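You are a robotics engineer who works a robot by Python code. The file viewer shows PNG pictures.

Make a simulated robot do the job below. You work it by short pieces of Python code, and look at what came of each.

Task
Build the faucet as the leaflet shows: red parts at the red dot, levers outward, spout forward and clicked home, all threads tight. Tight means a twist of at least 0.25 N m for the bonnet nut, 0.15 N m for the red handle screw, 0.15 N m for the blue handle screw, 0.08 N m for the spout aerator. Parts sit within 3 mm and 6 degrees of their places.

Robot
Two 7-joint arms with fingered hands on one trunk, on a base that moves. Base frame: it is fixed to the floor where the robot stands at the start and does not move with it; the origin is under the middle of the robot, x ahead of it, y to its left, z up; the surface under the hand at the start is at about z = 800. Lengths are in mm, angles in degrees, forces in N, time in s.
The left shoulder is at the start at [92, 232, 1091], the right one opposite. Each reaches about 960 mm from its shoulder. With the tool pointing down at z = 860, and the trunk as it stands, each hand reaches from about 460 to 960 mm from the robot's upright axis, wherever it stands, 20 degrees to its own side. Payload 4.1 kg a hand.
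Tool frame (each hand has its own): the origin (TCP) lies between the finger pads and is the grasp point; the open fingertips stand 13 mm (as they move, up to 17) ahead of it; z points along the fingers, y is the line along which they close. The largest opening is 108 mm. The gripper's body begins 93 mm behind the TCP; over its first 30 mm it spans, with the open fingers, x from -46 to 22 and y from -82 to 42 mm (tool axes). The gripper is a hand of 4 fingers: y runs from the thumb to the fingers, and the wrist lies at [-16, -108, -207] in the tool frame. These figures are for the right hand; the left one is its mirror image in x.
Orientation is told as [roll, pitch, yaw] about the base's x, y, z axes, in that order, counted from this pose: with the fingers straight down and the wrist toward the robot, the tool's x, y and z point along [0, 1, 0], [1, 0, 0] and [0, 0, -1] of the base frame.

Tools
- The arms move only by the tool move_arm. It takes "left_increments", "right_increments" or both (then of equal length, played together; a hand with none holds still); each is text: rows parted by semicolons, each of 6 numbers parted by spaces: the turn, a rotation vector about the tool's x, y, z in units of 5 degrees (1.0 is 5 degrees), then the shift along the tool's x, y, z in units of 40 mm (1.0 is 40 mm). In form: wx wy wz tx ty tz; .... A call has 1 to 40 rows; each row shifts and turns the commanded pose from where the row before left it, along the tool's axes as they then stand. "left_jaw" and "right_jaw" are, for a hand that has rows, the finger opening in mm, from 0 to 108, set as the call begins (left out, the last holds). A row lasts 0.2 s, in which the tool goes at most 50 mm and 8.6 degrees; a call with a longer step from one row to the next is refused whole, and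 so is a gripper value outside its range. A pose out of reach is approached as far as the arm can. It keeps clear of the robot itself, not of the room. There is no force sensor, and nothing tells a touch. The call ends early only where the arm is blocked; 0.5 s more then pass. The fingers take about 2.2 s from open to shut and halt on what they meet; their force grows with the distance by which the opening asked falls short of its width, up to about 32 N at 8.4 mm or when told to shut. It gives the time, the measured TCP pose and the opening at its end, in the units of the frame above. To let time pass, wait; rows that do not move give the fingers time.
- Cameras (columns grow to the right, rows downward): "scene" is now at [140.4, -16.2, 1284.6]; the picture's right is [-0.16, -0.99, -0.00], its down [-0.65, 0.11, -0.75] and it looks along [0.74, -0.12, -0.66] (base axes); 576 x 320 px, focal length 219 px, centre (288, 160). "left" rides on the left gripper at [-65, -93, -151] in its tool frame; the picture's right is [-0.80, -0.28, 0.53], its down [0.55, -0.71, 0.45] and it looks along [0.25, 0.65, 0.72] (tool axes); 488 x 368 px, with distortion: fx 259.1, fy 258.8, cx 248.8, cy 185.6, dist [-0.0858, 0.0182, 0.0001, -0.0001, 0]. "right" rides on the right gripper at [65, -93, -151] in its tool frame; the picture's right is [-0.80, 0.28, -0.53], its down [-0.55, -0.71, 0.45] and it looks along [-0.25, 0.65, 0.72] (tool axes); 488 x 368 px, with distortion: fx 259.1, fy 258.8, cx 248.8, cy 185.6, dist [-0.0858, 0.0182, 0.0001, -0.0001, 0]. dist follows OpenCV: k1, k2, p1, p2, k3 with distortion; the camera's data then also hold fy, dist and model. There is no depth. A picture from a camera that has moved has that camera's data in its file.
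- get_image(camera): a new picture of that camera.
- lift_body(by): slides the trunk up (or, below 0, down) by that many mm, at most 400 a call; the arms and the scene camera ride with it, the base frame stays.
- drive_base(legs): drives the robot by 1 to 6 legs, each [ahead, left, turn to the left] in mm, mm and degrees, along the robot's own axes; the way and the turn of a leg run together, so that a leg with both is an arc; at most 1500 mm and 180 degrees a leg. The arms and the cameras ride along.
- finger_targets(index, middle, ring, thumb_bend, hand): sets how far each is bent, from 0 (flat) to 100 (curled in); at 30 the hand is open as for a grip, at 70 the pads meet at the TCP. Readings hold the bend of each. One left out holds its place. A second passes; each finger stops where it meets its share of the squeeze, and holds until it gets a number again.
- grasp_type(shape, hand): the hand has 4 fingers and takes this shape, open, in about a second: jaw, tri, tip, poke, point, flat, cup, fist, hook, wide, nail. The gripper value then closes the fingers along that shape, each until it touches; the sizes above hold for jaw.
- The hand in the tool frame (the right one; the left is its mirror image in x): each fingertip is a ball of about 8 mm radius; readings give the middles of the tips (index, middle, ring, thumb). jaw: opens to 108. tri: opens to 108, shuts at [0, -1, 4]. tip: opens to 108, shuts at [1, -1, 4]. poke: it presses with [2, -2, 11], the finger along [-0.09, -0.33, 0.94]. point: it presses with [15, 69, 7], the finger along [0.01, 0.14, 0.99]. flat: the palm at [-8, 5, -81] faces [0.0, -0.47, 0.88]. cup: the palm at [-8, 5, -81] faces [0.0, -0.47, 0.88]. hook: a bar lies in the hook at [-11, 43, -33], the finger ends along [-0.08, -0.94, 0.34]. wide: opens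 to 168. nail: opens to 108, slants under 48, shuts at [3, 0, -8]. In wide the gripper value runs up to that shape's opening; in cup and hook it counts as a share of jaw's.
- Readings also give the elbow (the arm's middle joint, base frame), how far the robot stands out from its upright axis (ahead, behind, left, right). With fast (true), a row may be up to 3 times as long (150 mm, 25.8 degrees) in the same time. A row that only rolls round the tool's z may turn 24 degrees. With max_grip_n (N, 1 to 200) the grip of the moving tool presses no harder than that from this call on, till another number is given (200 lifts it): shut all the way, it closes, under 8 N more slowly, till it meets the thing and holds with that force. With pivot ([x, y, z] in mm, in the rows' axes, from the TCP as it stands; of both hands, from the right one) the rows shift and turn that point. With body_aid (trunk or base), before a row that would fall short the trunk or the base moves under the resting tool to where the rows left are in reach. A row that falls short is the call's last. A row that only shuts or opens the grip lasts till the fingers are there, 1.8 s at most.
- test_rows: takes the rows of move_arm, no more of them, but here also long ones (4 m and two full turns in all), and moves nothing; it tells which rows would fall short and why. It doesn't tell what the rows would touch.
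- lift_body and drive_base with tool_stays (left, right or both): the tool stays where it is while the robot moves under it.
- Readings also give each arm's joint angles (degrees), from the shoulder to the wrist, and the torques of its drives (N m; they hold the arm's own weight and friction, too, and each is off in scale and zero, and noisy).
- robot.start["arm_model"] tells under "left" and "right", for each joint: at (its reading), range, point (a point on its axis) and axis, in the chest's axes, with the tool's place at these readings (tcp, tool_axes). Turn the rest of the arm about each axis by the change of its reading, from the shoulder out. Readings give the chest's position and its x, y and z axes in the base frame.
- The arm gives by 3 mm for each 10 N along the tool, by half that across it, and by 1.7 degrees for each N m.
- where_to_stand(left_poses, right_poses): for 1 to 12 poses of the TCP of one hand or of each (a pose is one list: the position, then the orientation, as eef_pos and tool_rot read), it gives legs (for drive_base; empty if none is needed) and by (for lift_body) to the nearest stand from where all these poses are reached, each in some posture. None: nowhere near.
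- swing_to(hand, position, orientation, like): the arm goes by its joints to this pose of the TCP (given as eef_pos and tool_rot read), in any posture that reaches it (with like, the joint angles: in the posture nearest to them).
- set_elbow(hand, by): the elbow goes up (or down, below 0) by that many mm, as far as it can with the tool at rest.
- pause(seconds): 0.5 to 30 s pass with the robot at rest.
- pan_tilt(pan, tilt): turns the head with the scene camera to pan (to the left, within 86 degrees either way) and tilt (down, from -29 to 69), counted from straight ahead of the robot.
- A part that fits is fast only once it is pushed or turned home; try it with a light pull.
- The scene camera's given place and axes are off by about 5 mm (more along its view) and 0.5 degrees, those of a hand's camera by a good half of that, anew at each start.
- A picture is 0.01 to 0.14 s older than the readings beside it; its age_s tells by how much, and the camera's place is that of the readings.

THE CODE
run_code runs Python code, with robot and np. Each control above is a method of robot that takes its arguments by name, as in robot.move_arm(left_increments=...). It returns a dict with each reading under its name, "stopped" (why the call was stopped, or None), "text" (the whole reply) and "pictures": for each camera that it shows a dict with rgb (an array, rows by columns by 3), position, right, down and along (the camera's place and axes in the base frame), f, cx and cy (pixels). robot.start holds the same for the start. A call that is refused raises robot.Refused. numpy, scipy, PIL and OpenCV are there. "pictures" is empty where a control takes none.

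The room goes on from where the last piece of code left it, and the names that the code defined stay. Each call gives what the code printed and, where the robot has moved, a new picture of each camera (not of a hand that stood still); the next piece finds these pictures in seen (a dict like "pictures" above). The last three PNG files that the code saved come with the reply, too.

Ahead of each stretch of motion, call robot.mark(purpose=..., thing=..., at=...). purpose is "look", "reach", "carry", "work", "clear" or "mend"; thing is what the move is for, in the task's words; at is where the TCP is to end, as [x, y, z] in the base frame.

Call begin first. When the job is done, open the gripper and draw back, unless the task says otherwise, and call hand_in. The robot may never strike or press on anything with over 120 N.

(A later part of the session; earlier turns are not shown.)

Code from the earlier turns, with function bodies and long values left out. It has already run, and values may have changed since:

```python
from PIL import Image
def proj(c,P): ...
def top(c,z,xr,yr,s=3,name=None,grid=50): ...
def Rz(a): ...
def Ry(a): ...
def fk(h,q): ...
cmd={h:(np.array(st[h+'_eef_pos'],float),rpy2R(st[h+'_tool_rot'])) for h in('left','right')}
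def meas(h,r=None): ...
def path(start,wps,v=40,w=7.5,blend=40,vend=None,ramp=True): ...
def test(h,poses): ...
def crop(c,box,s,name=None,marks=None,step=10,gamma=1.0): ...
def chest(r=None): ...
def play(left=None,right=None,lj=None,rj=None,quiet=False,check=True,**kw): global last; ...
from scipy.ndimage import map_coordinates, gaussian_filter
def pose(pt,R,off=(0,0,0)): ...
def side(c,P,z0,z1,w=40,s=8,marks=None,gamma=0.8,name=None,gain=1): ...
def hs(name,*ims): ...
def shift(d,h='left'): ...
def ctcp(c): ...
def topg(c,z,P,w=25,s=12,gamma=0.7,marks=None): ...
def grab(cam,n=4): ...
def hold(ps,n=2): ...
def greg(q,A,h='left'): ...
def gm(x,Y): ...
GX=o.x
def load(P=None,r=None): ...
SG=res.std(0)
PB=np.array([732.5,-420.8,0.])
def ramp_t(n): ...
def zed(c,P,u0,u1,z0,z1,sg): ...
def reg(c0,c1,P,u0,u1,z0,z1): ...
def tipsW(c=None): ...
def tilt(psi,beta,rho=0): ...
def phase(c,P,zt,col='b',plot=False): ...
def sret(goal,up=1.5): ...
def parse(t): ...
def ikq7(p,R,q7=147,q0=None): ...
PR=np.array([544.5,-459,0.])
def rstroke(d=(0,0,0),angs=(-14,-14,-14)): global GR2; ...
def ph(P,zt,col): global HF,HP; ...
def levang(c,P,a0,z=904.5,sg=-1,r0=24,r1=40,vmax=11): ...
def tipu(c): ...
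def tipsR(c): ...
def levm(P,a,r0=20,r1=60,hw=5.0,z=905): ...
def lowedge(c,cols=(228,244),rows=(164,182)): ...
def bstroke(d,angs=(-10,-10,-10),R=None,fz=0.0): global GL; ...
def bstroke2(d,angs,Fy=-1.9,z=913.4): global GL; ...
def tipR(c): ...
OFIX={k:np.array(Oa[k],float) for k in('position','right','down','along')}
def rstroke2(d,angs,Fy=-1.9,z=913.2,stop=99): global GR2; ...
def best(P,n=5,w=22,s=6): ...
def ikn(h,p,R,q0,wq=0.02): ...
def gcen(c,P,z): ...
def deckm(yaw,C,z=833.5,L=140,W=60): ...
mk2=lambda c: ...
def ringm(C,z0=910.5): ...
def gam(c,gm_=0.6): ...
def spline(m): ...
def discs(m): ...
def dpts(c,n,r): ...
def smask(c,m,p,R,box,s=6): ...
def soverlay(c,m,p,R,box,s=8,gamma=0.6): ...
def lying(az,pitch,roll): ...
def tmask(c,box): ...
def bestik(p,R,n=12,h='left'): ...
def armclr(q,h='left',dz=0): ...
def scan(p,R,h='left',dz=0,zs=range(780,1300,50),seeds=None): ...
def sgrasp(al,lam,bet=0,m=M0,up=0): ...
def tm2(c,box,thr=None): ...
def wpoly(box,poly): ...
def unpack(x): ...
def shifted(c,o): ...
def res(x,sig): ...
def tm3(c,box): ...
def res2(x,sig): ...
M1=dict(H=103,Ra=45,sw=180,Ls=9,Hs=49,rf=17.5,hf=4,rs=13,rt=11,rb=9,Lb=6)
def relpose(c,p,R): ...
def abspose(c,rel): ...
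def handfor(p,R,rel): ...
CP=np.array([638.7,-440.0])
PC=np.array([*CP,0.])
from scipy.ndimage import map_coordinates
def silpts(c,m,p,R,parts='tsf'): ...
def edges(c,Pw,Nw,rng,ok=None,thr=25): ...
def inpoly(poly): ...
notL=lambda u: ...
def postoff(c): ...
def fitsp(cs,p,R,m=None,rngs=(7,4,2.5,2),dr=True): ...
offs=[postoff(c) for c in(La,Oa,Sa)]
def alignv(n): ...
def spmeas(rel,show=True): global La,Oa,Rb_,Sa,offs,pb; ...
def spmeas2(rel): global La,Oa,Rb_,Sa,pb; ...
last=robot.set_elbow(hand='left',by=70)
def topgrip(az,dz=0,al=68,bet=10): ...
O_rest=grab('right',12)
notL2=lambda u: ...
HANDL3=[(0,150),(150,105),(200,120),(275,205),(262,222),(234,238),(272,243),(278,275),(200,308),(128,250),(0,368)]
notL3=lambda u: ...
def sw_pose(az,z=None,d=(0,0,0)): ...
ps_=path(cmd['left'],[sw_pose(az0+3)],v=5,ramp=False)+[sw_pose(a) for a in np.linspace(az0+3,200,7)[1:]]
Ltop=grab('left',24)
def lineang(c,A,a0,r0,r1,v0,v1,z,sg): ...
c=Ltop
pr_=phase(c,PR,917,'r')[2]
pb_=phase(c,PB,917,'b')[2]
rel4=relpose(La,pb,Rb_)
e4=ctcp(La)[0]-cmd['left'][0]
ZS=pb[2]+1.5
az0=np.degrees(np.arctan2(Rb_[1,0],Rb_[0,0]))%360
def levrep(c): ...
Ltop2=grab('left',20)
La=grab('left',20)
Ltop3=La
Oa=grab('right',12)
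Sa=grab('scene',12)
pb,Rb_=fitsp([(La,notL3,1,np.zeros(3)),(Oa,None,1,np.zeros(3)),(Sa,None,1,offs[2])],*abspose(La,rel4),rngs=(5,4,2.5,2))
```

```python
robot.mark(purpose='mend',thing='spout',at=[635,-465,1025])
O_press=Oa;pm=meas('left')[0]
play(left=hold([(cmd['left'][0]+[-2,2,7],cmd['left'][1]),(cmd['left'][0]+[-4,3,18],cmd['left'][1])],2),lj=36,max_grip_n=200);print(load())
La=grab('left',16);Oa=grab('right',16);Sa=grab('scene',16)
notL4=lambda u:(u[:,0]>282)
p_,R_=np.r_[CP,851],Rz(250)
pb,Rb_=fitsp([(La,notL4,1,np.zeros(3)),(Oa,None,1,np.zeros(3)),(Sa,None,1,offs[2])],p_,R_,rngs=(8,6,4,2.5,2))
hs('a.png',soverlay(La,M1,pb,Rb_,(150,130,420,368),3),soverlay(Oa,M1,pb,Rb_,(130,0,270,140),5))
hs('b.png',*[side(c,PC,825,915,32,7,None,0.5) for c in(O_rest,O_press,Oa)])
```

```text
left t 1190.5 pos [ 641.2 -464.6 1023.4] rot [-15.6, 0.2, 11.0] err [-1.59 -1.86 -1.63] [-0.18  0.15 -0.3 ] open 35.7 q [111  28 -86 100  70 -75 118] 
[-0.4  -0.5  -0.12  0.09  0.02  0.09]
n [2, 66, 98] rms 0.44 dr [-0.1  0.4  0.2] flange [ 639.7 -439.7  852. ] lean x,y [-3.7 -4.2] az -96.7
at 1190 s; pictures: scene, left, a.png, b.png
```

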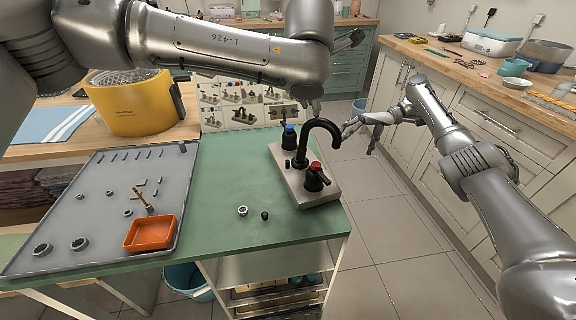

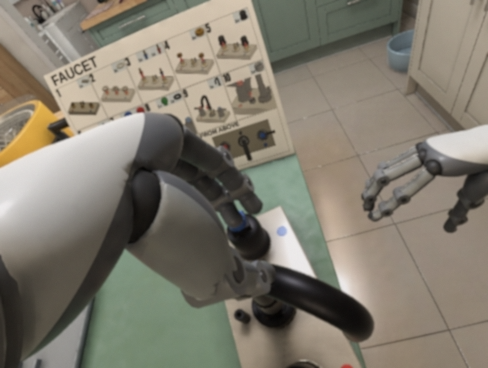

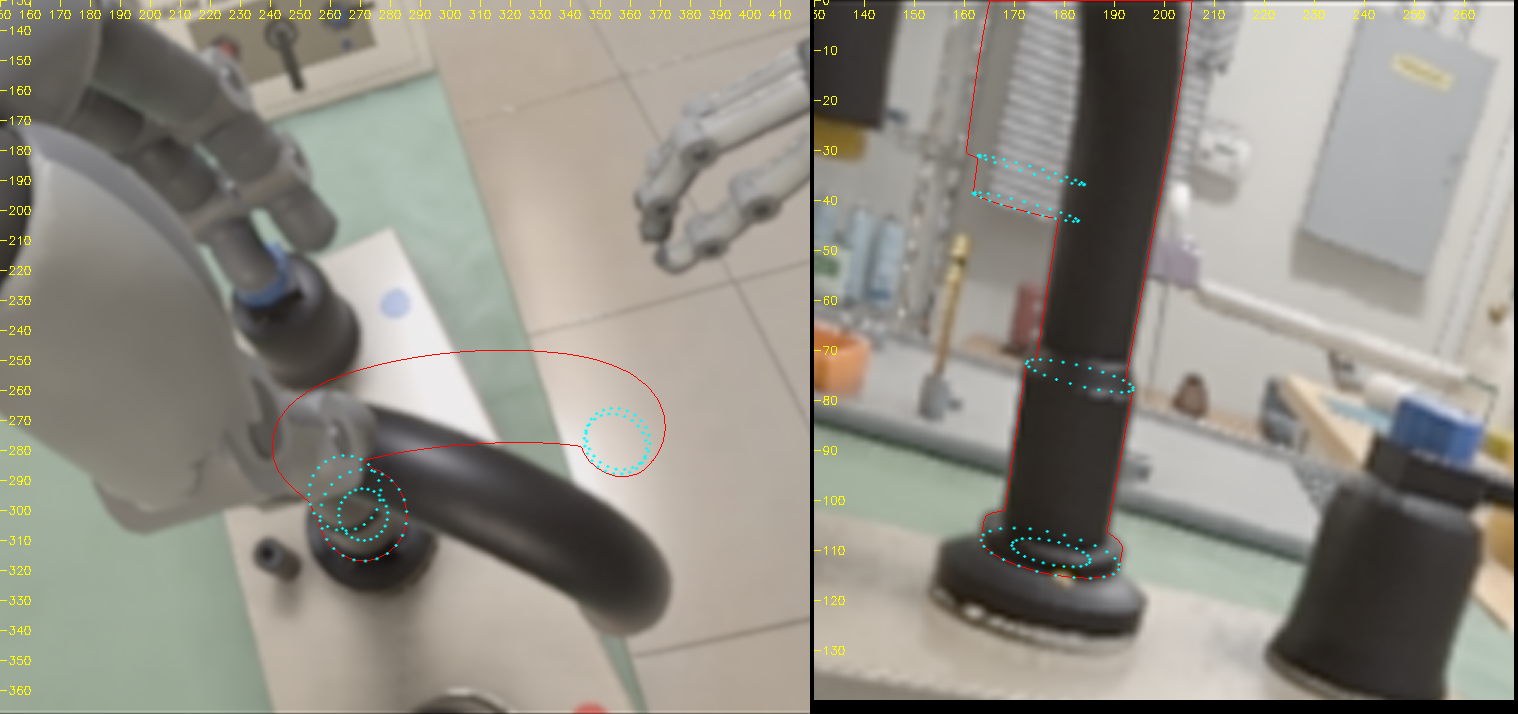

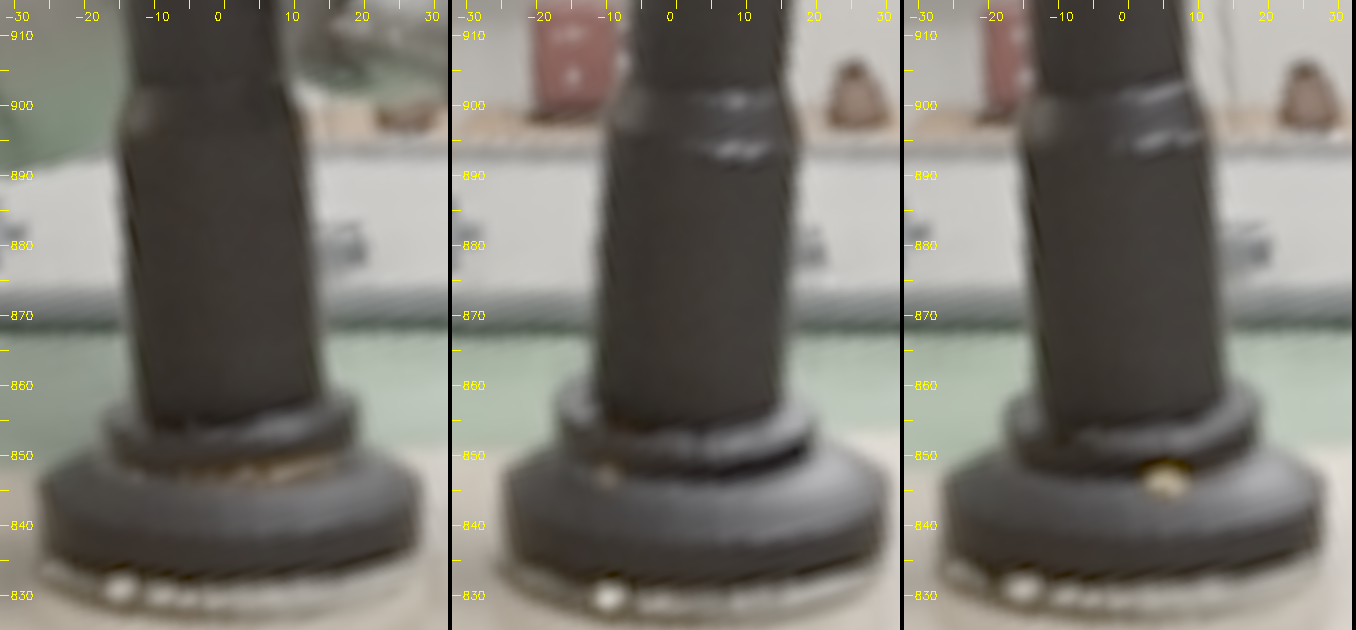

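```python
p_,R_=np.r_[CP,852],Rz(238)@Ry(4.5)
pb,Rb_=fitsp([(La,notL4,1,np.zeros(3)),(Oa,None,1,np.zeros(3)),(Sa,None,1,offs[2])],p_,R_,rngs=(8,6,4,2.5,2))
p2,R2=fitsp([(Ltop2,lambda u:(u[:,0]>275),1,np.zeros(3))],np.r_[CP,852],Rz(236)@Ry(2),rngs=(10,8,6,4,2.5,2))
hs('a.png',soverlay(La,M1,pb,Rb_,(200,170,420,368),3),soverlay(Ltop2,M1,p2,R2,(200,170,420,368),3),soverlay(Oa,M1,pb,Rb_,(110,0,230,140),4))
print(Ltop2['tips'],ctcp(Ltop2)[0],ctcp(Ltop)[0])
print(lineang(Ltop2,(545,-458.8),195,20,54,1,13,904,1),lineang(Ltop2,(545,-458.8),195,20,40,-13,-1,904,-1),lineang(Ltop2,CP,11.4,-135,10,-72,-50,833.5,0),lineang(Ltop2,CP,11.4,-50,40,55,72,833.5,0))
```

```text
n [46, 72, 130] rms 0.3 dr [0.3 0.4 0.5] flange [ 639.3 -438.4  853.3] lean x,y [-3.3 -5.2] az -123.5
n [63] rms 0.16 dr [0.6] flange [ 638.9 -449.   836. ] lean x,y [ 0.1 -2.7] az -125.0
[[ -8.8  11.    4. ]
 [  8.7   9.6   2.9]
 [ 26.6  -6.8 -65.6]
 [ -1.2 -10.6   1.9]] [ 626.06 -463.78 1004.73] [ 612.87 -450.92 1003.16]
Traceback (most recent call last):
  File "code414", line 6, in <module>
    print(lineang(Ltop2,(545,-458.8),195,20,54,1,13,904,1),lineang(Ltop2,(545,-458.8),195,20,40,-13,-1,904,-1),lineang(Ltop2,CP,11.4,-135,10,-72,-50,833.5,0),lineang(Ltop2,CP,11.4,-50,40,55,72,833.5,0))
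                                                           ~~~~~~~^^^^^^^^^^^^^^^^^^^^^^^^^^^^^^^^^^^^^^^^^^^^
  File "code411", line 8, in lineang
    for _ in range(3): k=np.polyfit(rs[ok],v[ok],1);ok=abs(v-np.polyval(k,rs))<max(0.3,2*np.std((v-np.polyval(k,rs))[ok]))
                         ~~~~~~~~~~^^^^^^^^^^^^^^^^
TypeError: expected non-empty vector for x
at 1190 s; pictures: a.png
```

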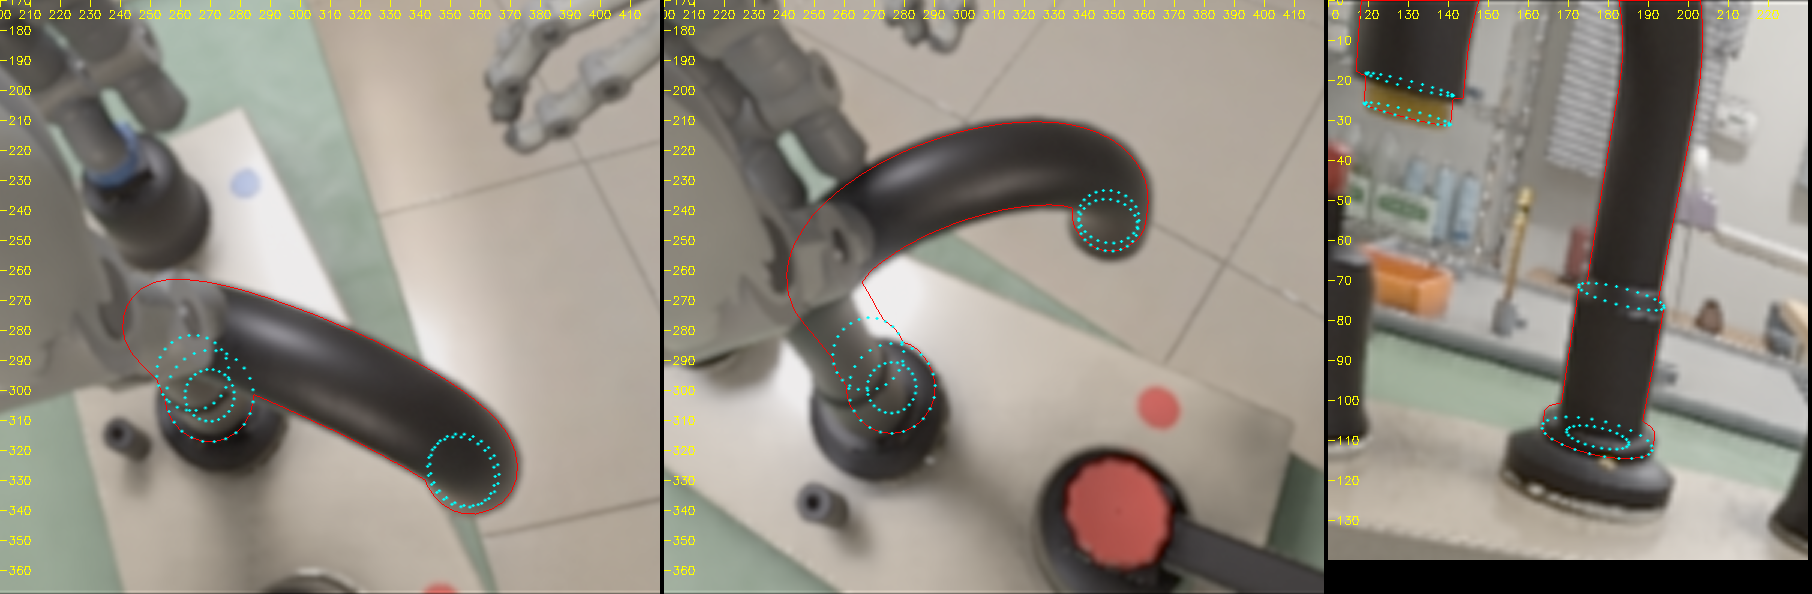

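```python
print(lineang(Ltop2,(545,-458.8),195,20,54,1,13,904,1),lineang(Ltop2,CP,11.4,-135,10,-72,-50,833.5,0),lineang(Ltop2,CP,11.4,-50,40,55,72,833.5,0))
a=np.radians(68);Pg=pb+Rb_@[45*(1-np.cos(a)),0,103+45*np.sin(a)-1.5];az0=np.degrees(np.arctan2(Rb_[1,0],Rb_[0,0]));Rg=tilt(az0+90,10)
e=ctcp(La)[0]-cmd['left'][0];g=(Pg-Rg@[0,-0.5,3.3]-e*0.7,Rg);print(g[0],e)
play(left=hold(path(cmd['left'],[(g[0]+[0,0,24],Rg),(g[0]+[0,0,4],Rg)],v=16,w=7,blend=8),1));print(last['left_elbow'],load())
La=grab('left',12);print(tipsW(La)[[0,1,3]],ctcp(La)[0],Pg)
hs('a.png',soverlay(La,M1,pb,Rb_,(150,130,420,368),3))
```

```text
(197.0, 6.7, 0.12) (11.9, -62.4, 0.36) (17.1, 63.0, 2.21)
[ 617.68 -472.51  998.01] [-2.01 -2.91 -3.08]
left t 1192.7 pos [ 617.  -473.9  999. ] rot [-10.1, -0.1, -33.8] err [-0.68 -1.39 -3.01] [-0.14 -0.03 -0.26] open 36.0 q [106  32 -83 101  77 -54  70] 
[450.7, -40.2, 1216.5] [-0.29  0.55  1.1  -0.04  0.02 -0.05]
[[ 630.25 -496.2   996.45]
 [ 641.7  -481.47  992.03]
 [ 593.66 -457.94  994.73]] [ 615.7  -473.93  998.31] [ 615.54 -474.75  992.61]
at 1193 s; pictures: scene, left, a.png
```

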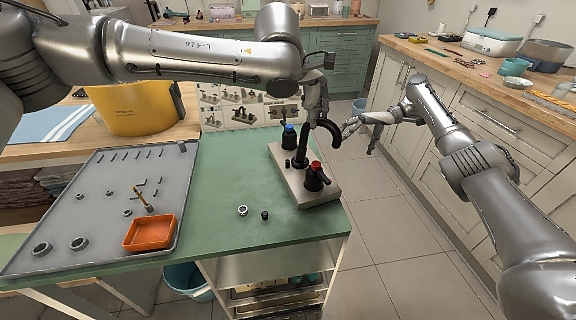

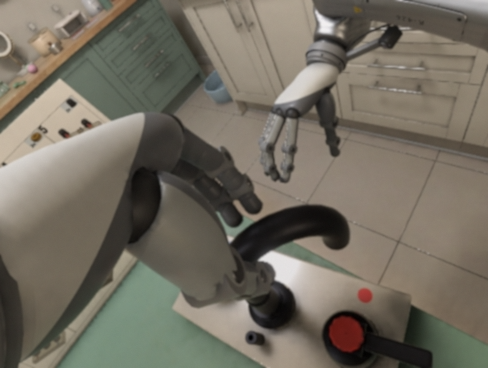

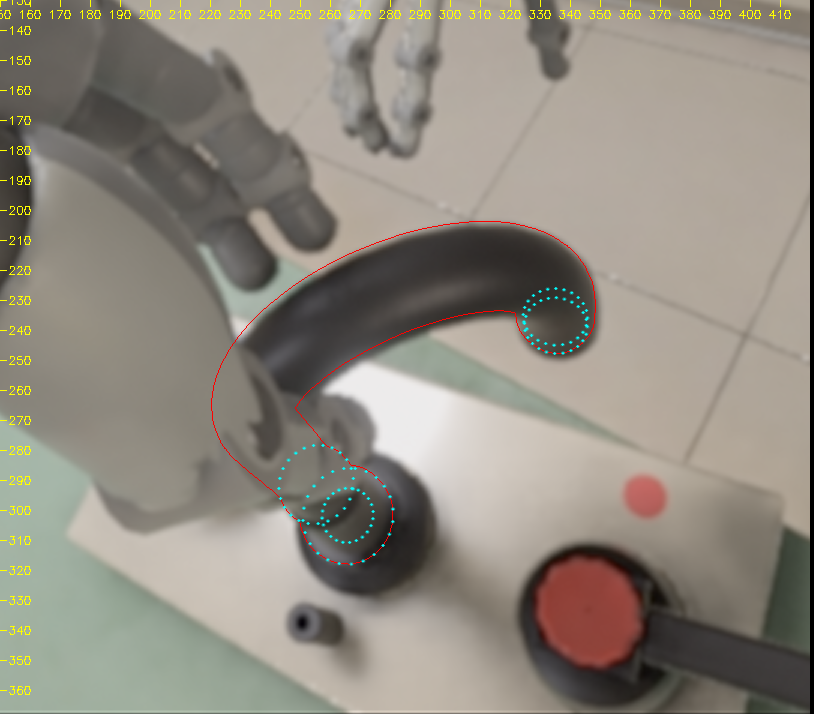

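```python
Ltop4=grab('left',24)
print(lineang(Ltop4,(545,-458.8),195,20,54,1,13,904,1),lineang(Ltop4,(545,-458.8),195,20,54,-13,-1,904,-1),lineang(Ltop4,CP,11.4,-135,10,-72,-50,833.5,0),lineang(Ltop4,CP,11.4,-10,130,55,72,833.5,0))
play(left=hold(path(cmd['left'],[shift((-0.5,-0.5,-4.5))],v=2.5,ramp=False),1),quiet=True)
play(left=hold([cmd['left']],1),lj=0,max_grip_n=200);print(load(),last['left_fingertips'])
La=grab('left',12);Oa=grab('right',12);Sa=grab('scene',12)
pb,Rb_=fitsp([(La,notL3,1,np.zeros(3)),(Oa,None,1,np.zeros(3)),(Sa,None,1,offs[2])],pb,Rb_,rngs=(4,2.5,2))
rel4=relpose(La,pb,Rb_);print(rel4[0]+rel4[1]@[45*(1-np.cos(a)),0,103+45*np.sin(a)])
hs('a.png',soverlay(La,M1,pb,Rb_,(150,130,420,368),3))
```

```text
(196.9, 7.0, 0.09) (196.9, -5.7, 0.15) (12.1, -62.8, 0.31) (11.3, 64.6, 0.09)
left t 1195.1 pos [ 617.1 -473.8  994.1] rot [-10.0, 0.1, -33.4] err [-0.08 -0.79 -3.41] [0.06 0.08 0.14] open 15.5 q [105  32 -83 101  76 -54  71] 
[ 0.02 -2.24  0.16  0.04 -0.   -0.05] [[-9.6, 15.8, 4.4], [4.1, 14.5, 4.3], [27.0, -7.3, -67.4], [0.8, -18.4, 3.0]]
n [28, 72, 127] rms 0.34 dr [0.4 0.4 0.5] flange [ 639.7 -438.5  853.2] lean x,y [-3.6 -4.9] az -125.7
[-0.73 -0.63 -0.66]
at 1195 s; pictures: scene, left, a.png
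```

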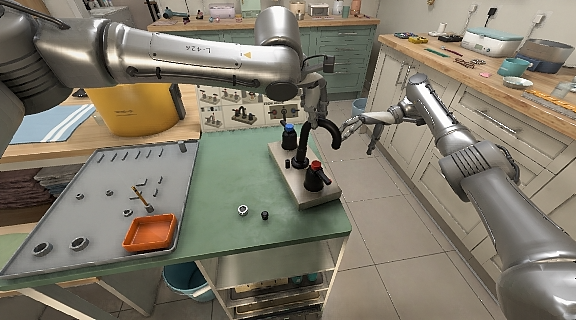

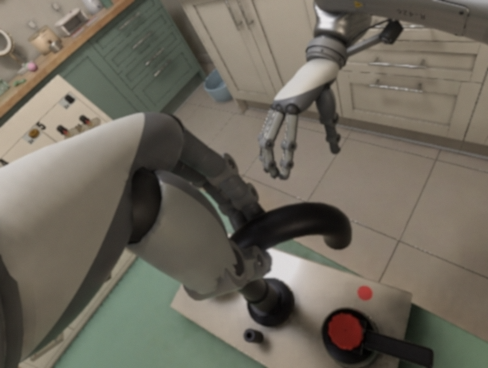

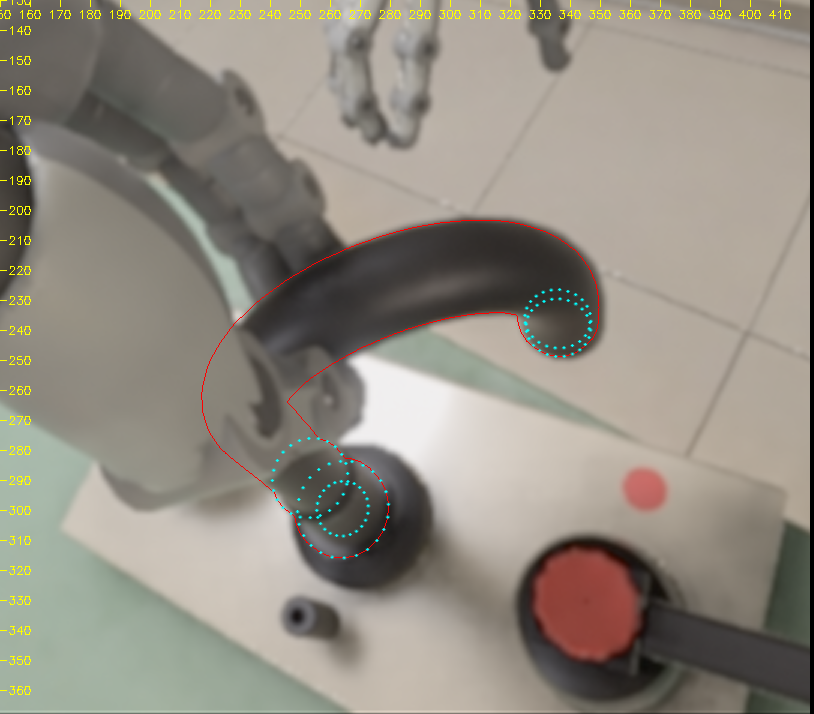

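```python
robot.mark(purpose='work',thing='spout',at=[645,-467,998])
e4=ctcp(La)[0]-cmd['left'][0];az0=np.degrees(np.arctan2(Rb_[1,0],Rb_[0,0]))%360;ZS=852.8
ps_=path(cmd['left'],[sw_pose(az0+3)],v=5,ramp=False)+[sw_pose(a) for a in np.linspace(az0+3,260,5)[1:]]
play(left=hold(ps_,1));w=load();print(w,last['left_fingertips'])
if last['left_opening']>13:
    play(left=hold([sw_pose(a) for a in 260+(281.6-260)*ramp_t(4)],1));print(load(),last['left_fingertips'])
La=grab('left',12);Oa=grab('right',12);Sa=grab('scene',12)
pb,Rb_=fitsp([(La,notL3,1,np.zeros(3)),(Oa,None,1,np.zeros(3)),(Sa,None,1,offs[2])],*abspose(La,rel4),rngs=(6,4,2.5,2))
hs('a.png',soverlay(La,M1,pb,Rb_,(150,130,420,368),3),soverlay(Oa,M1,pb,Rb_,(130,0,270,140),5))
```

```text
left t 1197.2 pos [ 636.2 -469.3  998.3] rot [-16.1, 0.7, -8.5] err [-0.9  -1.83 -2.55] [-0.04  0.18 -0.53] open 14.8 q [106  31 -85 102  68 -63 101] 
[-0.56 -1.08  2.68  0.13 -0.03  0.15] [[-11.2, 15.2, 5.3], [10.7, 15.6, 4.8], [26.9, -4.0, -71.0], [-0.6, -18.2, 2.8]]
left t 1198.7 pos [ 646.9 -468.6  998.8] rot [-15.8, 0.6, 13.4] err [-0.54 -1.5  -2.05] [ 0.21  0.12 -0.23] open 14.9 q [109  26 -86  99  69 -76 121] 
[ 1.11 -0.6   2.9   0.01  0.14 -0.11] [[-11.2, 15.2, 5.3], [10.7, 15.6, 4.8], [26.9, -4.0, -71.0], [-0.6, -18.2, 2.8]]
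n [27, 62, 124] rms 0.32 dr [0.5 0.4 0.3] flange [ 638.5 -441.9  853.1] lean x,y [0.5 0. ] az -78.2
at 1199 s; pictures: scene, left, a.png
```

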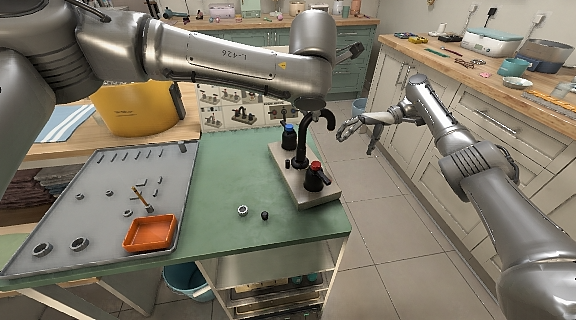

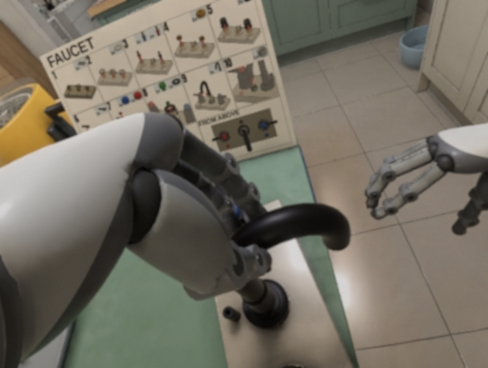

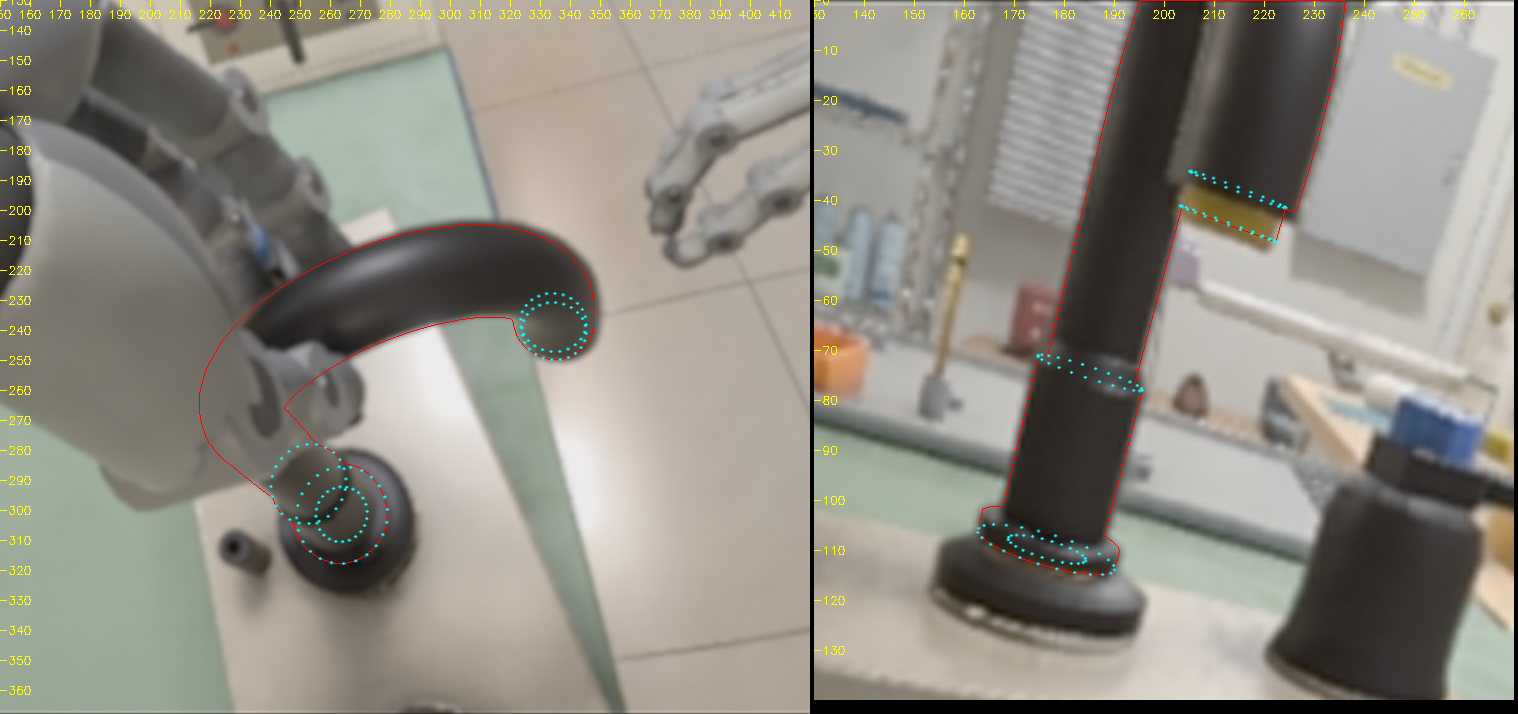

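```python
OUT=np.array([657.2,-530,0.])
def outz(c): return zed(c,OUT,-5,5,930,946,-1),zed(c,OUT,-5,5,930,946,1)
O_0=Oa;Os=[Oa]
def dzs(c): return reg(O_0,c,OUT,-3,16,930,952)[0],reg(O_0,c,PC,-20,-8,825,838)[0]
for i in range(7):
    play(left=hold([shift((0,0,-2))],1),quiet=True);w=load();Os.append(grab('right',8));print(last['left_eef_pos'],w[:3],last['left_opening'],dzs(Os[-1]))
    if w[2]<-20 or np.hypot(*w[:2])>10:break
hs('a.png',*[side(c,PC,825,905,25,6,None,0.5) for c in Os[::2]+Os[-1:]])
```

```text
[646.7, -468.7, 998.6] [ 0.48 -0.2  -0.03] 15.0 (array([ 0.64, -0.96]), array([0., 0.]))
[646.7, -468.7, 998.1] [-0.41  0.27 -3.23] 15.1 (array([ 0.8 , -1.33]), array([-0.06, -0.02]))
[646.2, -465.6, 995.8] [ 2.71 -3.48 -4.59] 15.4 (array([ 0.63, -1.31]), array([-1.57, -0.44]))
[646.3, -465.7, 995.6] [ 3.75 -4.91 -7.94] 15.4 (array([ 0.72, -1.33]), array([-1.58, -0.39]))
[646.2, -465.7, 995.4] [  0.86  -2.63 -12.06] 15.5 (array([ 0.71, -1.33]), array([-2.68, -0.21]))
[645.5, -467.1, 995.2] [  0.47  -1.9  -16.84] 17.5 (array([ 0.55, -1.07]), array([-2.49, -0.18]))
[645.3, -467.2, 994.7] [ -2.39   0.58 -20.86] 16.8 (array([ 0.64, -1.24]), array([ 3.87, -1.42]))
at 1205 s; pictures: scene, left, a.png
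```

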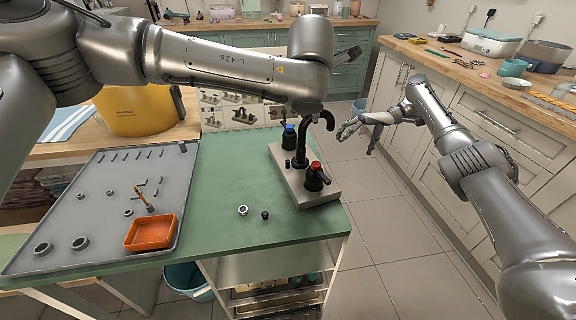

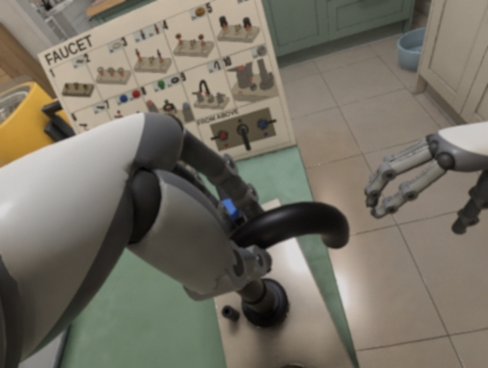

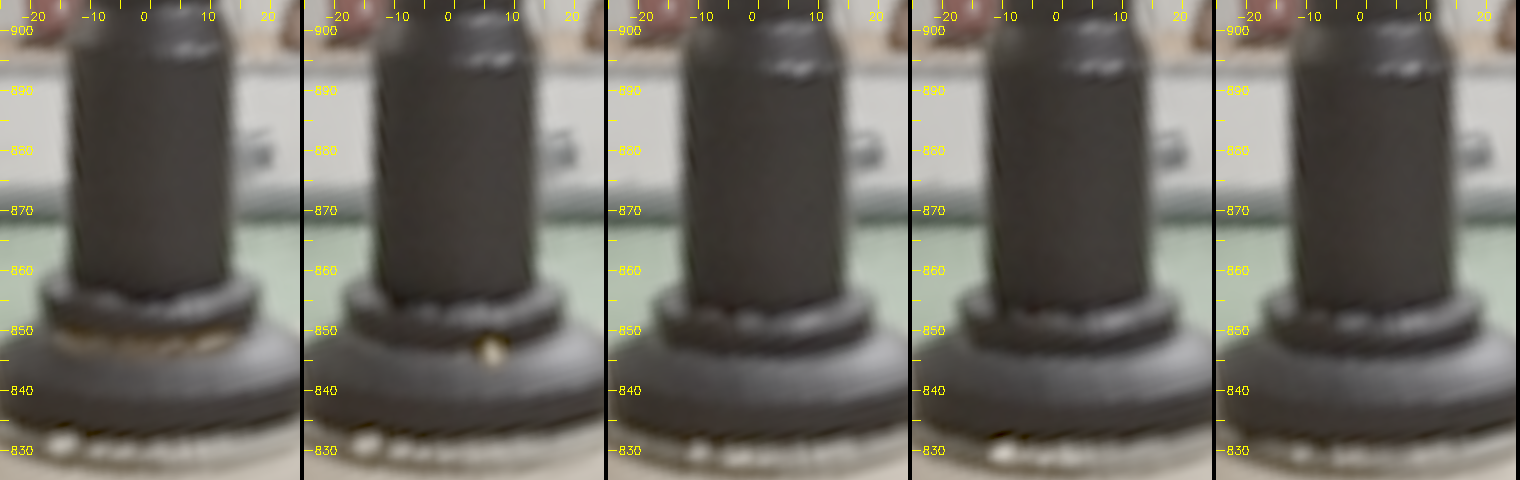

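```python
O_home=Os[-1];Os=[O_home]
def shz(c): return reg(O_home,c,PC,-2,16,888,903)[0]
play(left=hold(path(cmd['left'],[shift((0,1.0,10))],v=4,ramp=False),1),quiet=True);w=load();Os.append(grab('right',8));print(last['left_eef_pos'],w[:3],last['left_opening'],shz(Os[-1]))
for i in range(4):
    play(left=hold([shift((0,0,1.8))],1),quiet=True);w=load();Os.append(grab('right',8));print(last['left_eef_pos'],w[:3],last['left_opening'],shz(Os[-1]))
    if w[2]>8:break
hs('a.png',*[side(c,PC,825,905,25,6,None,0.5) for c in Os])
```

```text
[645.3, -467.0, 996.3] [ 2.13 -1.16 -1.51] 16.5 [-0.93  0.55]
[645.0, -465.4, 996.7] [ 1.8  -2.57  1.93] 15.7 [-1.03  0.5 ]
[645.2, -465.4, 997.0] [ 5.59 -5.22  5.31] 15.6 [-1.    0.56]
[645.1, -465.4, 997.2] [ 2.54 -4.32  9.81] 15.6 [-1.29  0.94]
at 1209 s; pictures: scene, a.png
```

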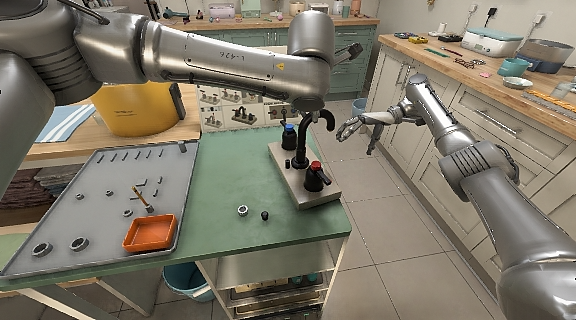

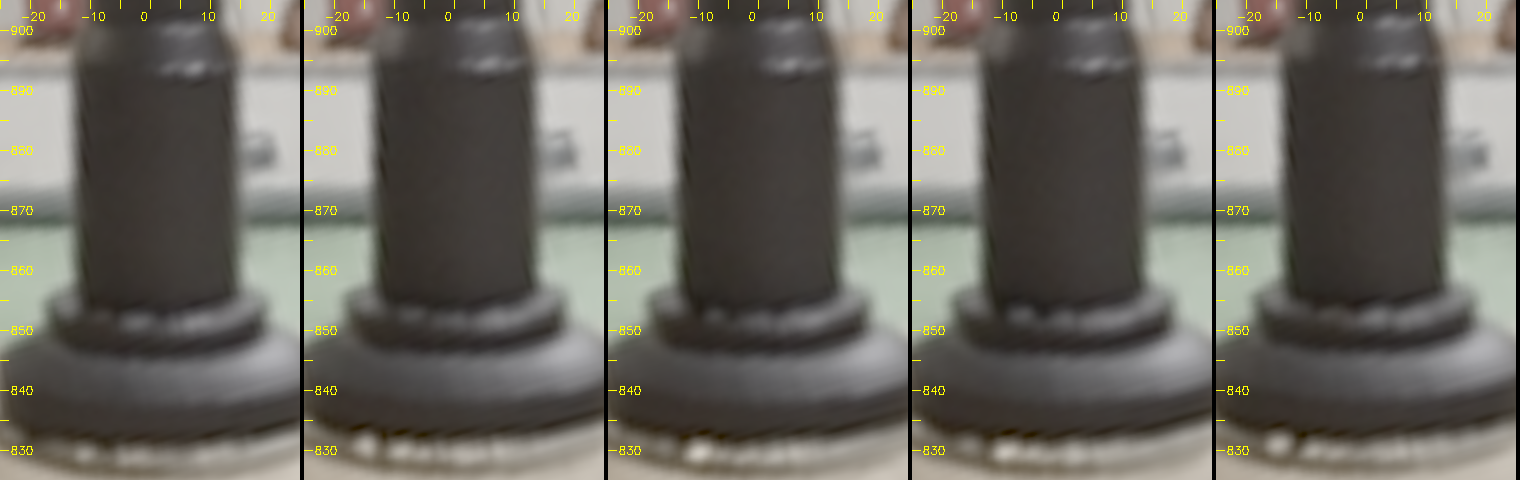

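```python
print(SG)
for nm,c in(('Ltop',Ltop),('Ltop2',Ltop2),('Ltop4',Ltop4)):
    print(nm,c['position'].round())
    for lab,ar in(('lever-y',((545,-458.8),197,22,55,2,11,904,1)),('lever+y',((545,-458.8),197,22,55,-11,-2,900,-1)),('back',(CP,11.4,-130,-20,58,70,833.5,0)),('backR',(CP,11.4,-10,120,58,70,833.5,0)),('front',(CP,11.4,-70,20,-68,-57,833.5,0)),('endL',(CP,101.4,-55,-12,135,146,833.5,0)),('endL2',(CP,101.4,10,55,135,146,833.5,0))):
        try:
            r=lineang(c,*ar)
            if r[2]<0.3: print('   ',lab,r)
        except Exception as ex: pass
```

```text
[0.44 0.34 0.27 0.36 0.07 0.06 0.04]
Ltop [ 559. -372. 1163.]
    lever-y (197.5, 5.1, 0.07)
    lever+y (197.1, -7.7, 0.07)
    back (11.2, 66.2, 0.09)
    endL2 (100.9, 140.9, 0.12)
Ltop2 [ 536. -436. 1165.]
    lever-y (197.2, 5.4, 0.09)
    backR (11.2, 65.0, 0.1)
    front (11.6, -62.1, 0.12)
    endL (101.2, 141.7, 0.18)
Ltop4 [ 519. -453. 1156.]
    lever-y (197.0, 5.7, 0.1)
    lever+y (196.9, -6.9, 0.15)
    backR (11.3, 64.6, 0.08)
    front (11.6, -62.3, 0.13)
    endL (100.5, 141.9, 0.09)
at 1209 s; pictures: none, as the robot has not moved
```

```python
import inspect
Sa=grab('scene');La=grab('left');Oa=grab('right')
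crop(Sa,(0,0,576,320),2,'s.png',step=50);hs('a.png',crop(La,(0,0,488,368),1.5,step=50),crop(Oa,(0,0,488,368),1.5,step=50))
print(last['text'])
```

```text
time_s: 1208.7
left_eef_pos: [645.1, -465.4, 997.2]
left_tool_rot: [-15.9, 1.0, 13.4]
left_opening: 15.6
left_shape: tri
left_bend: [65.0, 65.0, 100.0, 61.0]
left_fingertips: [[-9.6, 14.9, 4.3], [14.1, 14.7, 3.7], [26.9, -4.0, -71.0], [1.2, -18.1, 2.5]]
left_joint angles: [108.7, 26.3, -86.0, 99.7, 68.4, -76.3, 120.9]
left_joint torques: [36.49, 8.47, 14.76, -7.03, -4.2, 0.64, 0.17]
left_elbow: [453.5, -83.0, 1222.3]
right_eef_pos: [709.1, -649.6, 825.8]
right_tool_rot: [20.2, -25.0, 69.9]
right_opening: 105.8
right_shape: jaw
right_bend: [32.0, 30.0, 30.0, 31.0]
right_fingertips: [[8.0, 57.7, 4.7], [-10.2, 61.7, 3.5], [-28.5, 62.5, 0.1], [-7.2, -60.6, 2.2]]
right_joint angles: [58.5, 44.4, -16.6, 39.7, 111.4, -99.6, -63.8]
right_joint torques: [28.01, 12.93, 5.61, 6.32, 0.73, 0.15, 0.1]
right_elbow: [398.9, -747.2, 979.2]
left joints allow a turn about the tool's z of: [70.0, -90.0]
trunk travel left (down, up): [-575.0, 365.0]
robot x, y, heading: [-1.3, -301.2, -0.4]
stands out: [785.0, 289.0, 309.0, 589.0]
chest position: [4.9, -305.0, 1067.4]
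chest axes: [[1.0, -0.0029, -0.0056], [0.0029, 1.0, 0.0016], [0.0056, -0.0016, 1.0]]
head pan, tilt: [-9.5, 40.9]
at 1209 s; pictures: s.png, a.png
```

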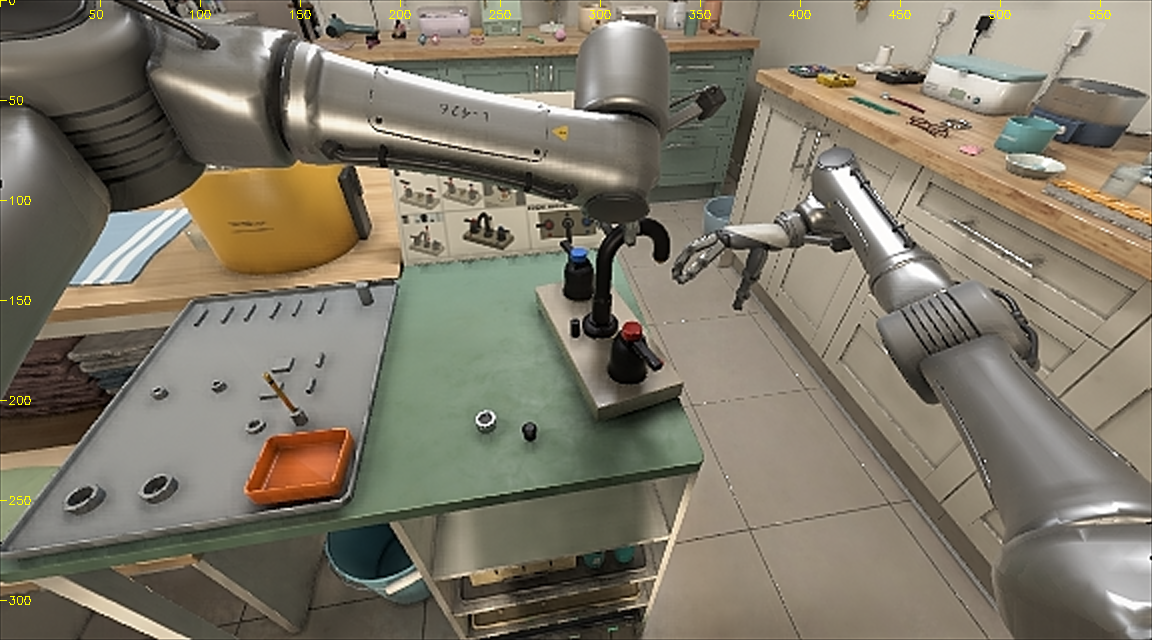

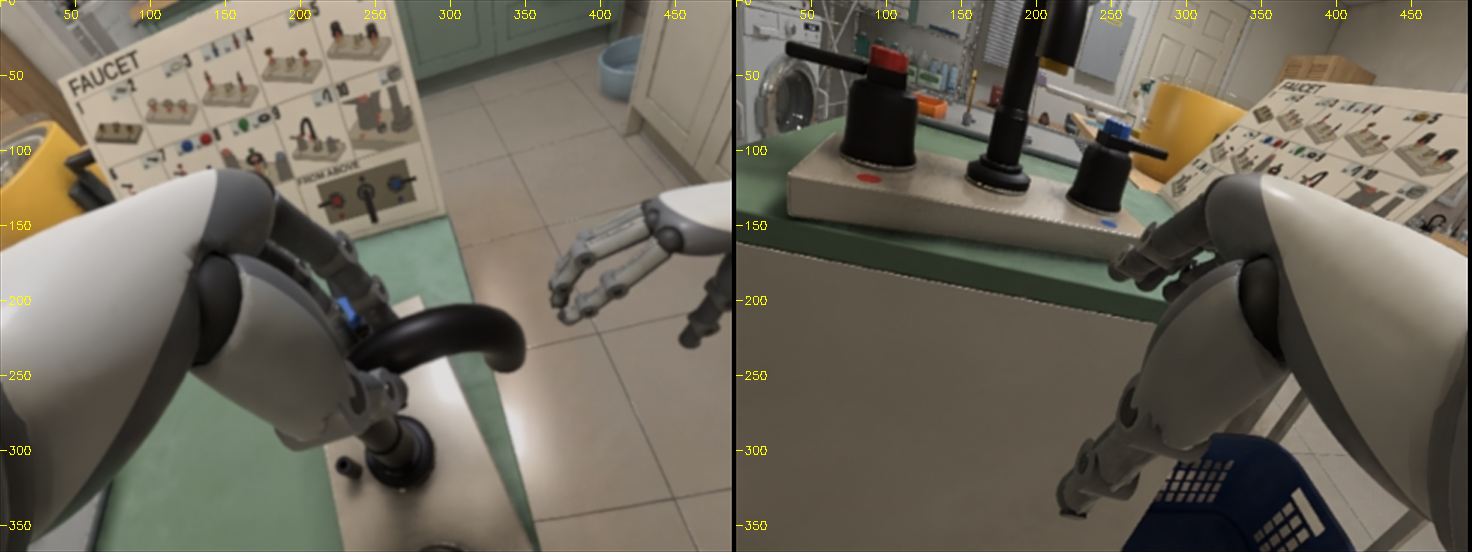

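```python
print('load L',load().round(1))
print(La['position'],Oa['position'],OFIX and OFIX.keys())
print(SG, GX[21:].round(3))
q=np.array(last['right_joint angles']);A=np.array(last['chest axes']).T
Mi=np.diag([1,-1,1.])
print('mirror check',fk('left',q)[0],fk('right',q)[0])
print('pred',gm(np.r_[GX[:21],np.zeros(14)],greg(q,Mi@A@Mi,'left')).round(2),last['right_joint torques'])
print(np.array(robot.start['arm_model']['right']['range']).T)
q0=q
for p,R in [((620,-640,880),tilt(45,-35)),((520,-560,915),tilt(17,-40)),((500,-500,903),tilt(17,-40))]:
    q0,el,e=ikn('right',p,R,q0);print(p,q0.round(),el,e)
print(bestik((500,-500,903),tilt(17,-40),h='right'))
for ph_ in(-70,-85,-100): print(ph_,bestik((510,-261,813),tilt(ph_+90,-40),h='right'))
for ph_ in(-185,-150,-100,-40,-20): print(ph_,bestik((657,-529,928),tilt(ph_+90,-40),h='right'))
```

```text
load L [ 2.5 -4.3  9.8  0.2 -0.2  0. ]
[ 564.54 -508.47 1159.18] [ 645.28 -793.91  936.05] dict_keys(['position', 'right', 'down', 'along'])
[0.44 0.34 0.27 0.36 0.07 0.06 0.04] [ 0.02 -0.35 -0.04  0.08  0.   -0.01  0.    0.81  0.2  -0.81 -0.54  0.11 -0.17 -0.11]
mirror check [ 703.65  344.7  -235.25] [ 703.85 -342.36 -234.27]
pred [31.07 15.9   5.95  7.17  0.95  0.17  0.03] [28.01, 12.93, 5.61, 6.32, 0.73, 0.15, 0.1]
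[[ -66.  -23. -147.    2. -164. -115. -172.]
 [ 170.  147.  147.  144.  164.  115.  172.]]
(620, -640, 880) [ 44.  61. -20.  85. 112. -85.  -7.] [ 301. -843.  973.] 0.0
(520, -560, 915) [ 17.  62.   1. 130.  90. -69.  44.] [ 186. -876.  912.] 0.0
(500, -500, 903) [ 19.  58.  -6. 138.  79. -69.  54.] [ 201. -858.  887.] 0.0
[(23, [22, 62, -9, 115, -88, 64, -149], [210, -869, 915]), (18, [97, 91, -124, 126, -15, 8, 151], [221, -882, 1197]), (18, [34, 82, -37, 116, -73, 39, -154], [204, -905, 1043])]
-70 [(31, [54, 47, -57, 113, -120, 45, -112], [378, -757, 947]), (19, [81, 53, -107, 125, 4, -27, 139], [415, -746, 1086]), (14, [33, 30, -43, 130, 40, -70, 69], [305, -692, 796])]
-85 [(22, [54, 45, -56, 122, -139, 59, -85], [382, -747, 940]), (13, [17, -4, -28, 131, 13, -94, 51], [204, -498, 709]), (11, [29, 24, -45, 133, 21, -79, 81], [283, -660, 765])]
-100 [(13, [62, 42, -63, 128, -151, 74, -60], [411, -719, 968]), (11, [24, 15, -47, 133, 3, -90, 88], [256, -604, 734]), (9, [52, 40, -77, 135, 8, -79, 129], [379, -719, 899])]
-185 [(18, [117, 48, -123, 124, 69, -89, -154], [404, -660, 1279]), (17, [107, 50, -103, 103, -114, 98, 1], [418, -682, 1233]), (8, [43, -15, 0, 102, -60, -107, 91], [329, -414, 805])]
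-150 [(26, [79, 68, -67, 118, -136, 87, -38], [355, -815, 1126]), (13, [56, 60, -57, 131, 27, -100, 146], [347, -814, 1001]), (8, [38, -11, 25, 130, 156, 103, -139], [318, -455, 780])]
-100 [(43, [43, 68, -29, 101, -104, 53, -121], [280, -864, 998]), (42, [74, 81, -76, 102, -91, 29, -115], [280, -869, 1136]), (25, [99, 82, -118, 119, 27, -16, 133], [279, -852, 1203])]
-40 [(30, [77, 62, -85, 63, -25, 71, 142], [376, -796, 1094]), (20, [54, 45, -15, 80, 104, -95, 2], [381, -757, 955]), (5, [109, 11, 141, 81, 92, 110, 84], [461, -483, 1187])]
-20 [(22, [82, 51, -95, 44, -20, 93, 125], [425, -729, 1095]), (10, [67, 44, -30, 61, 116, -105, -19], [421, -724, 1017]), (4, [105, 40, -139, 43, -160, -92, -61], [447, -636, 1199])]
at 1209 s; pictures: none, as the robot has not moved
```

```python
def TR(r):
    A=np.array(r['chest axes']).T
    return np.array(r['right_joint torques'])-gm(np.r_[GX[:21],np.zeros(14)],greg(r['right_joint angles'],Mi@A@Mi,'left'))
RFREE=[last]
def loadR(r=None,ref=None,P=None):
    r=r or last;ref=ref or [RFREE[-1]]
    T=TR(r)-np.mean([TR(x) for x in ref],0);P=np.array(r['right_eef_pos']) if P is None else np.array(P,float)
    c,A=chest(r);_,_,pts_,axs=fk('right',r['right_joint angles']);pts_=c+pts_@A.T;axs=axs@A.T
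    J=np.c_[np.cross(axs,(P-pts_)/1000),axs]/SG[:,None];M=np.r_[J,np.diag(1/np.r_[12,12,12,0.15,0.15,0.5])]
    return np.linalg.solve(M.T@M,J.T@(T/SG))
PRd=np.array([545,-458.8]);e_=np.array([np.cos(np.radians(197)),np.sin(np.radians(197))]);n_=np.array([-e_[1],e_[0]])
Rp=tilt(28,-40);ib=np.array([4,8,4.])
def ballat(r,v,z=900.5): return pose(np.r_[PRd+r*e_+v*n_,z],Rp,ib)
print(cmd['right'],cmd['left'])
cmd['right']=(np.array(last['right_eef_pos']),cmd['right'][1])
pr=hold(path(cmd['right'],[((625,-635,880),tilt(48,-36)),ballat(50,75,905),ballat(50,26)],v=28,w=6,blend=60),2)
print(len(pr));test('right',pr)
pl=path(cmd['left'],[shift((-0.5,1.2,-10.5))],v=1.3)
print(len(pl))
```

```text
(array([ 707., -650.,  825.]), array([[-0.93,  0.31, -0.19],
       [ 0.19,  0.85,  0.49],
       [ 0.31,  0.42, -0.85]])) (array([ 647.44, -466.1 , 1002.25]), array([[-0.23,  0.97,  0.06],
       [ 0.93,  0.24, -0.27],
       [-0.28, -0.01, -0.96]]))
17
every row is in reach
right fingertips at the last pose, as now bent (base frame): [[545.0, -472.0, 903.0], [556.0, -483.0, 892.0], [564.0, -497.0, 883.0], [447.0, -540.0, 896.0]]
11
at 1209 s; pictures: scene
```

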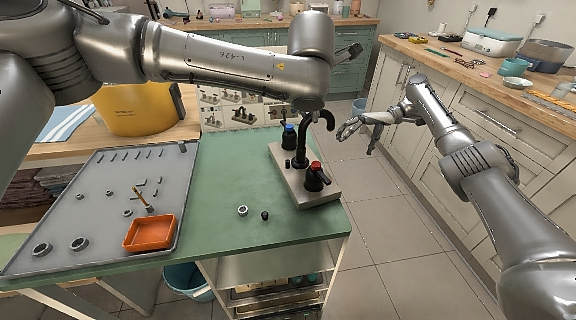

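```python
OFIX=None
robot.mark(purpose='reach',thing='red lever',at=ballat(50,26)[0].round().tolist())
last=robot.grasp_type(shape='tip',hand='right')
r=play(left=pl,right=pr,rj=2);RFREE.append(r)
print('load L',load().round(1),TR(r).round(2),last['right_fingertips'],last['right_elbow'])
La=grab('left');Oa=grab('right');Sa=grab('scene')
hs('a.png',crop(La,(0,0,488,368),1.5,step=50),crop(Oa,(0,0,488,368),1.5,step=50,marks=[tipsR(Oa)]))
topg(Oa,903,(520,-475),60,7);Image.fromarray(topg(Oa,903,(520,-475),60,7)).save('b.png')
print(ctcp(Oa)[0],tipsR(Oa))
```

```text
left t 1214.3 pos [ 645.9 -465.1  995. ] rot [-16.4, 0.7, 13.4] err [-1.04 -0.2   3.25] [-0.39  0.08 -0.23] open 15.6 q [109  26 -87 100  68 -75 122] 
right t 1214.3 pos [ 497.6 -507.6  901.4] rot [40.5, 0.2, 27.9] err [-2.77 -0.59  0.41] [ 0.35  0.41 -0.1 ] open 0.0 q [ 28  74 -20 132  99 -52  38] 
load L [  1.7   2.5 -12.9  -0.2   0.2  -0.1] [-0.53 -2.56 -1.56  0.39  0.09  0.08  0.15] [[1.1, 2.0, 3.7], [-9.6, -4.0, -54.3], [-27.0, -6.7, -61.3], [1.4, -6.9, 3.2]] [203.1, -898.5, 991.3]
[ 499.25 -507.76  901.66] [[ 499.51 -503.97  899.55]
 [ 515.61 -547.2   936.79]
 [ 521.48 -564.21  930.85]
 [ 491.68 -508.2   900.16]]
at 1214 s; pictures: scene, right, a.png, b.png
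```

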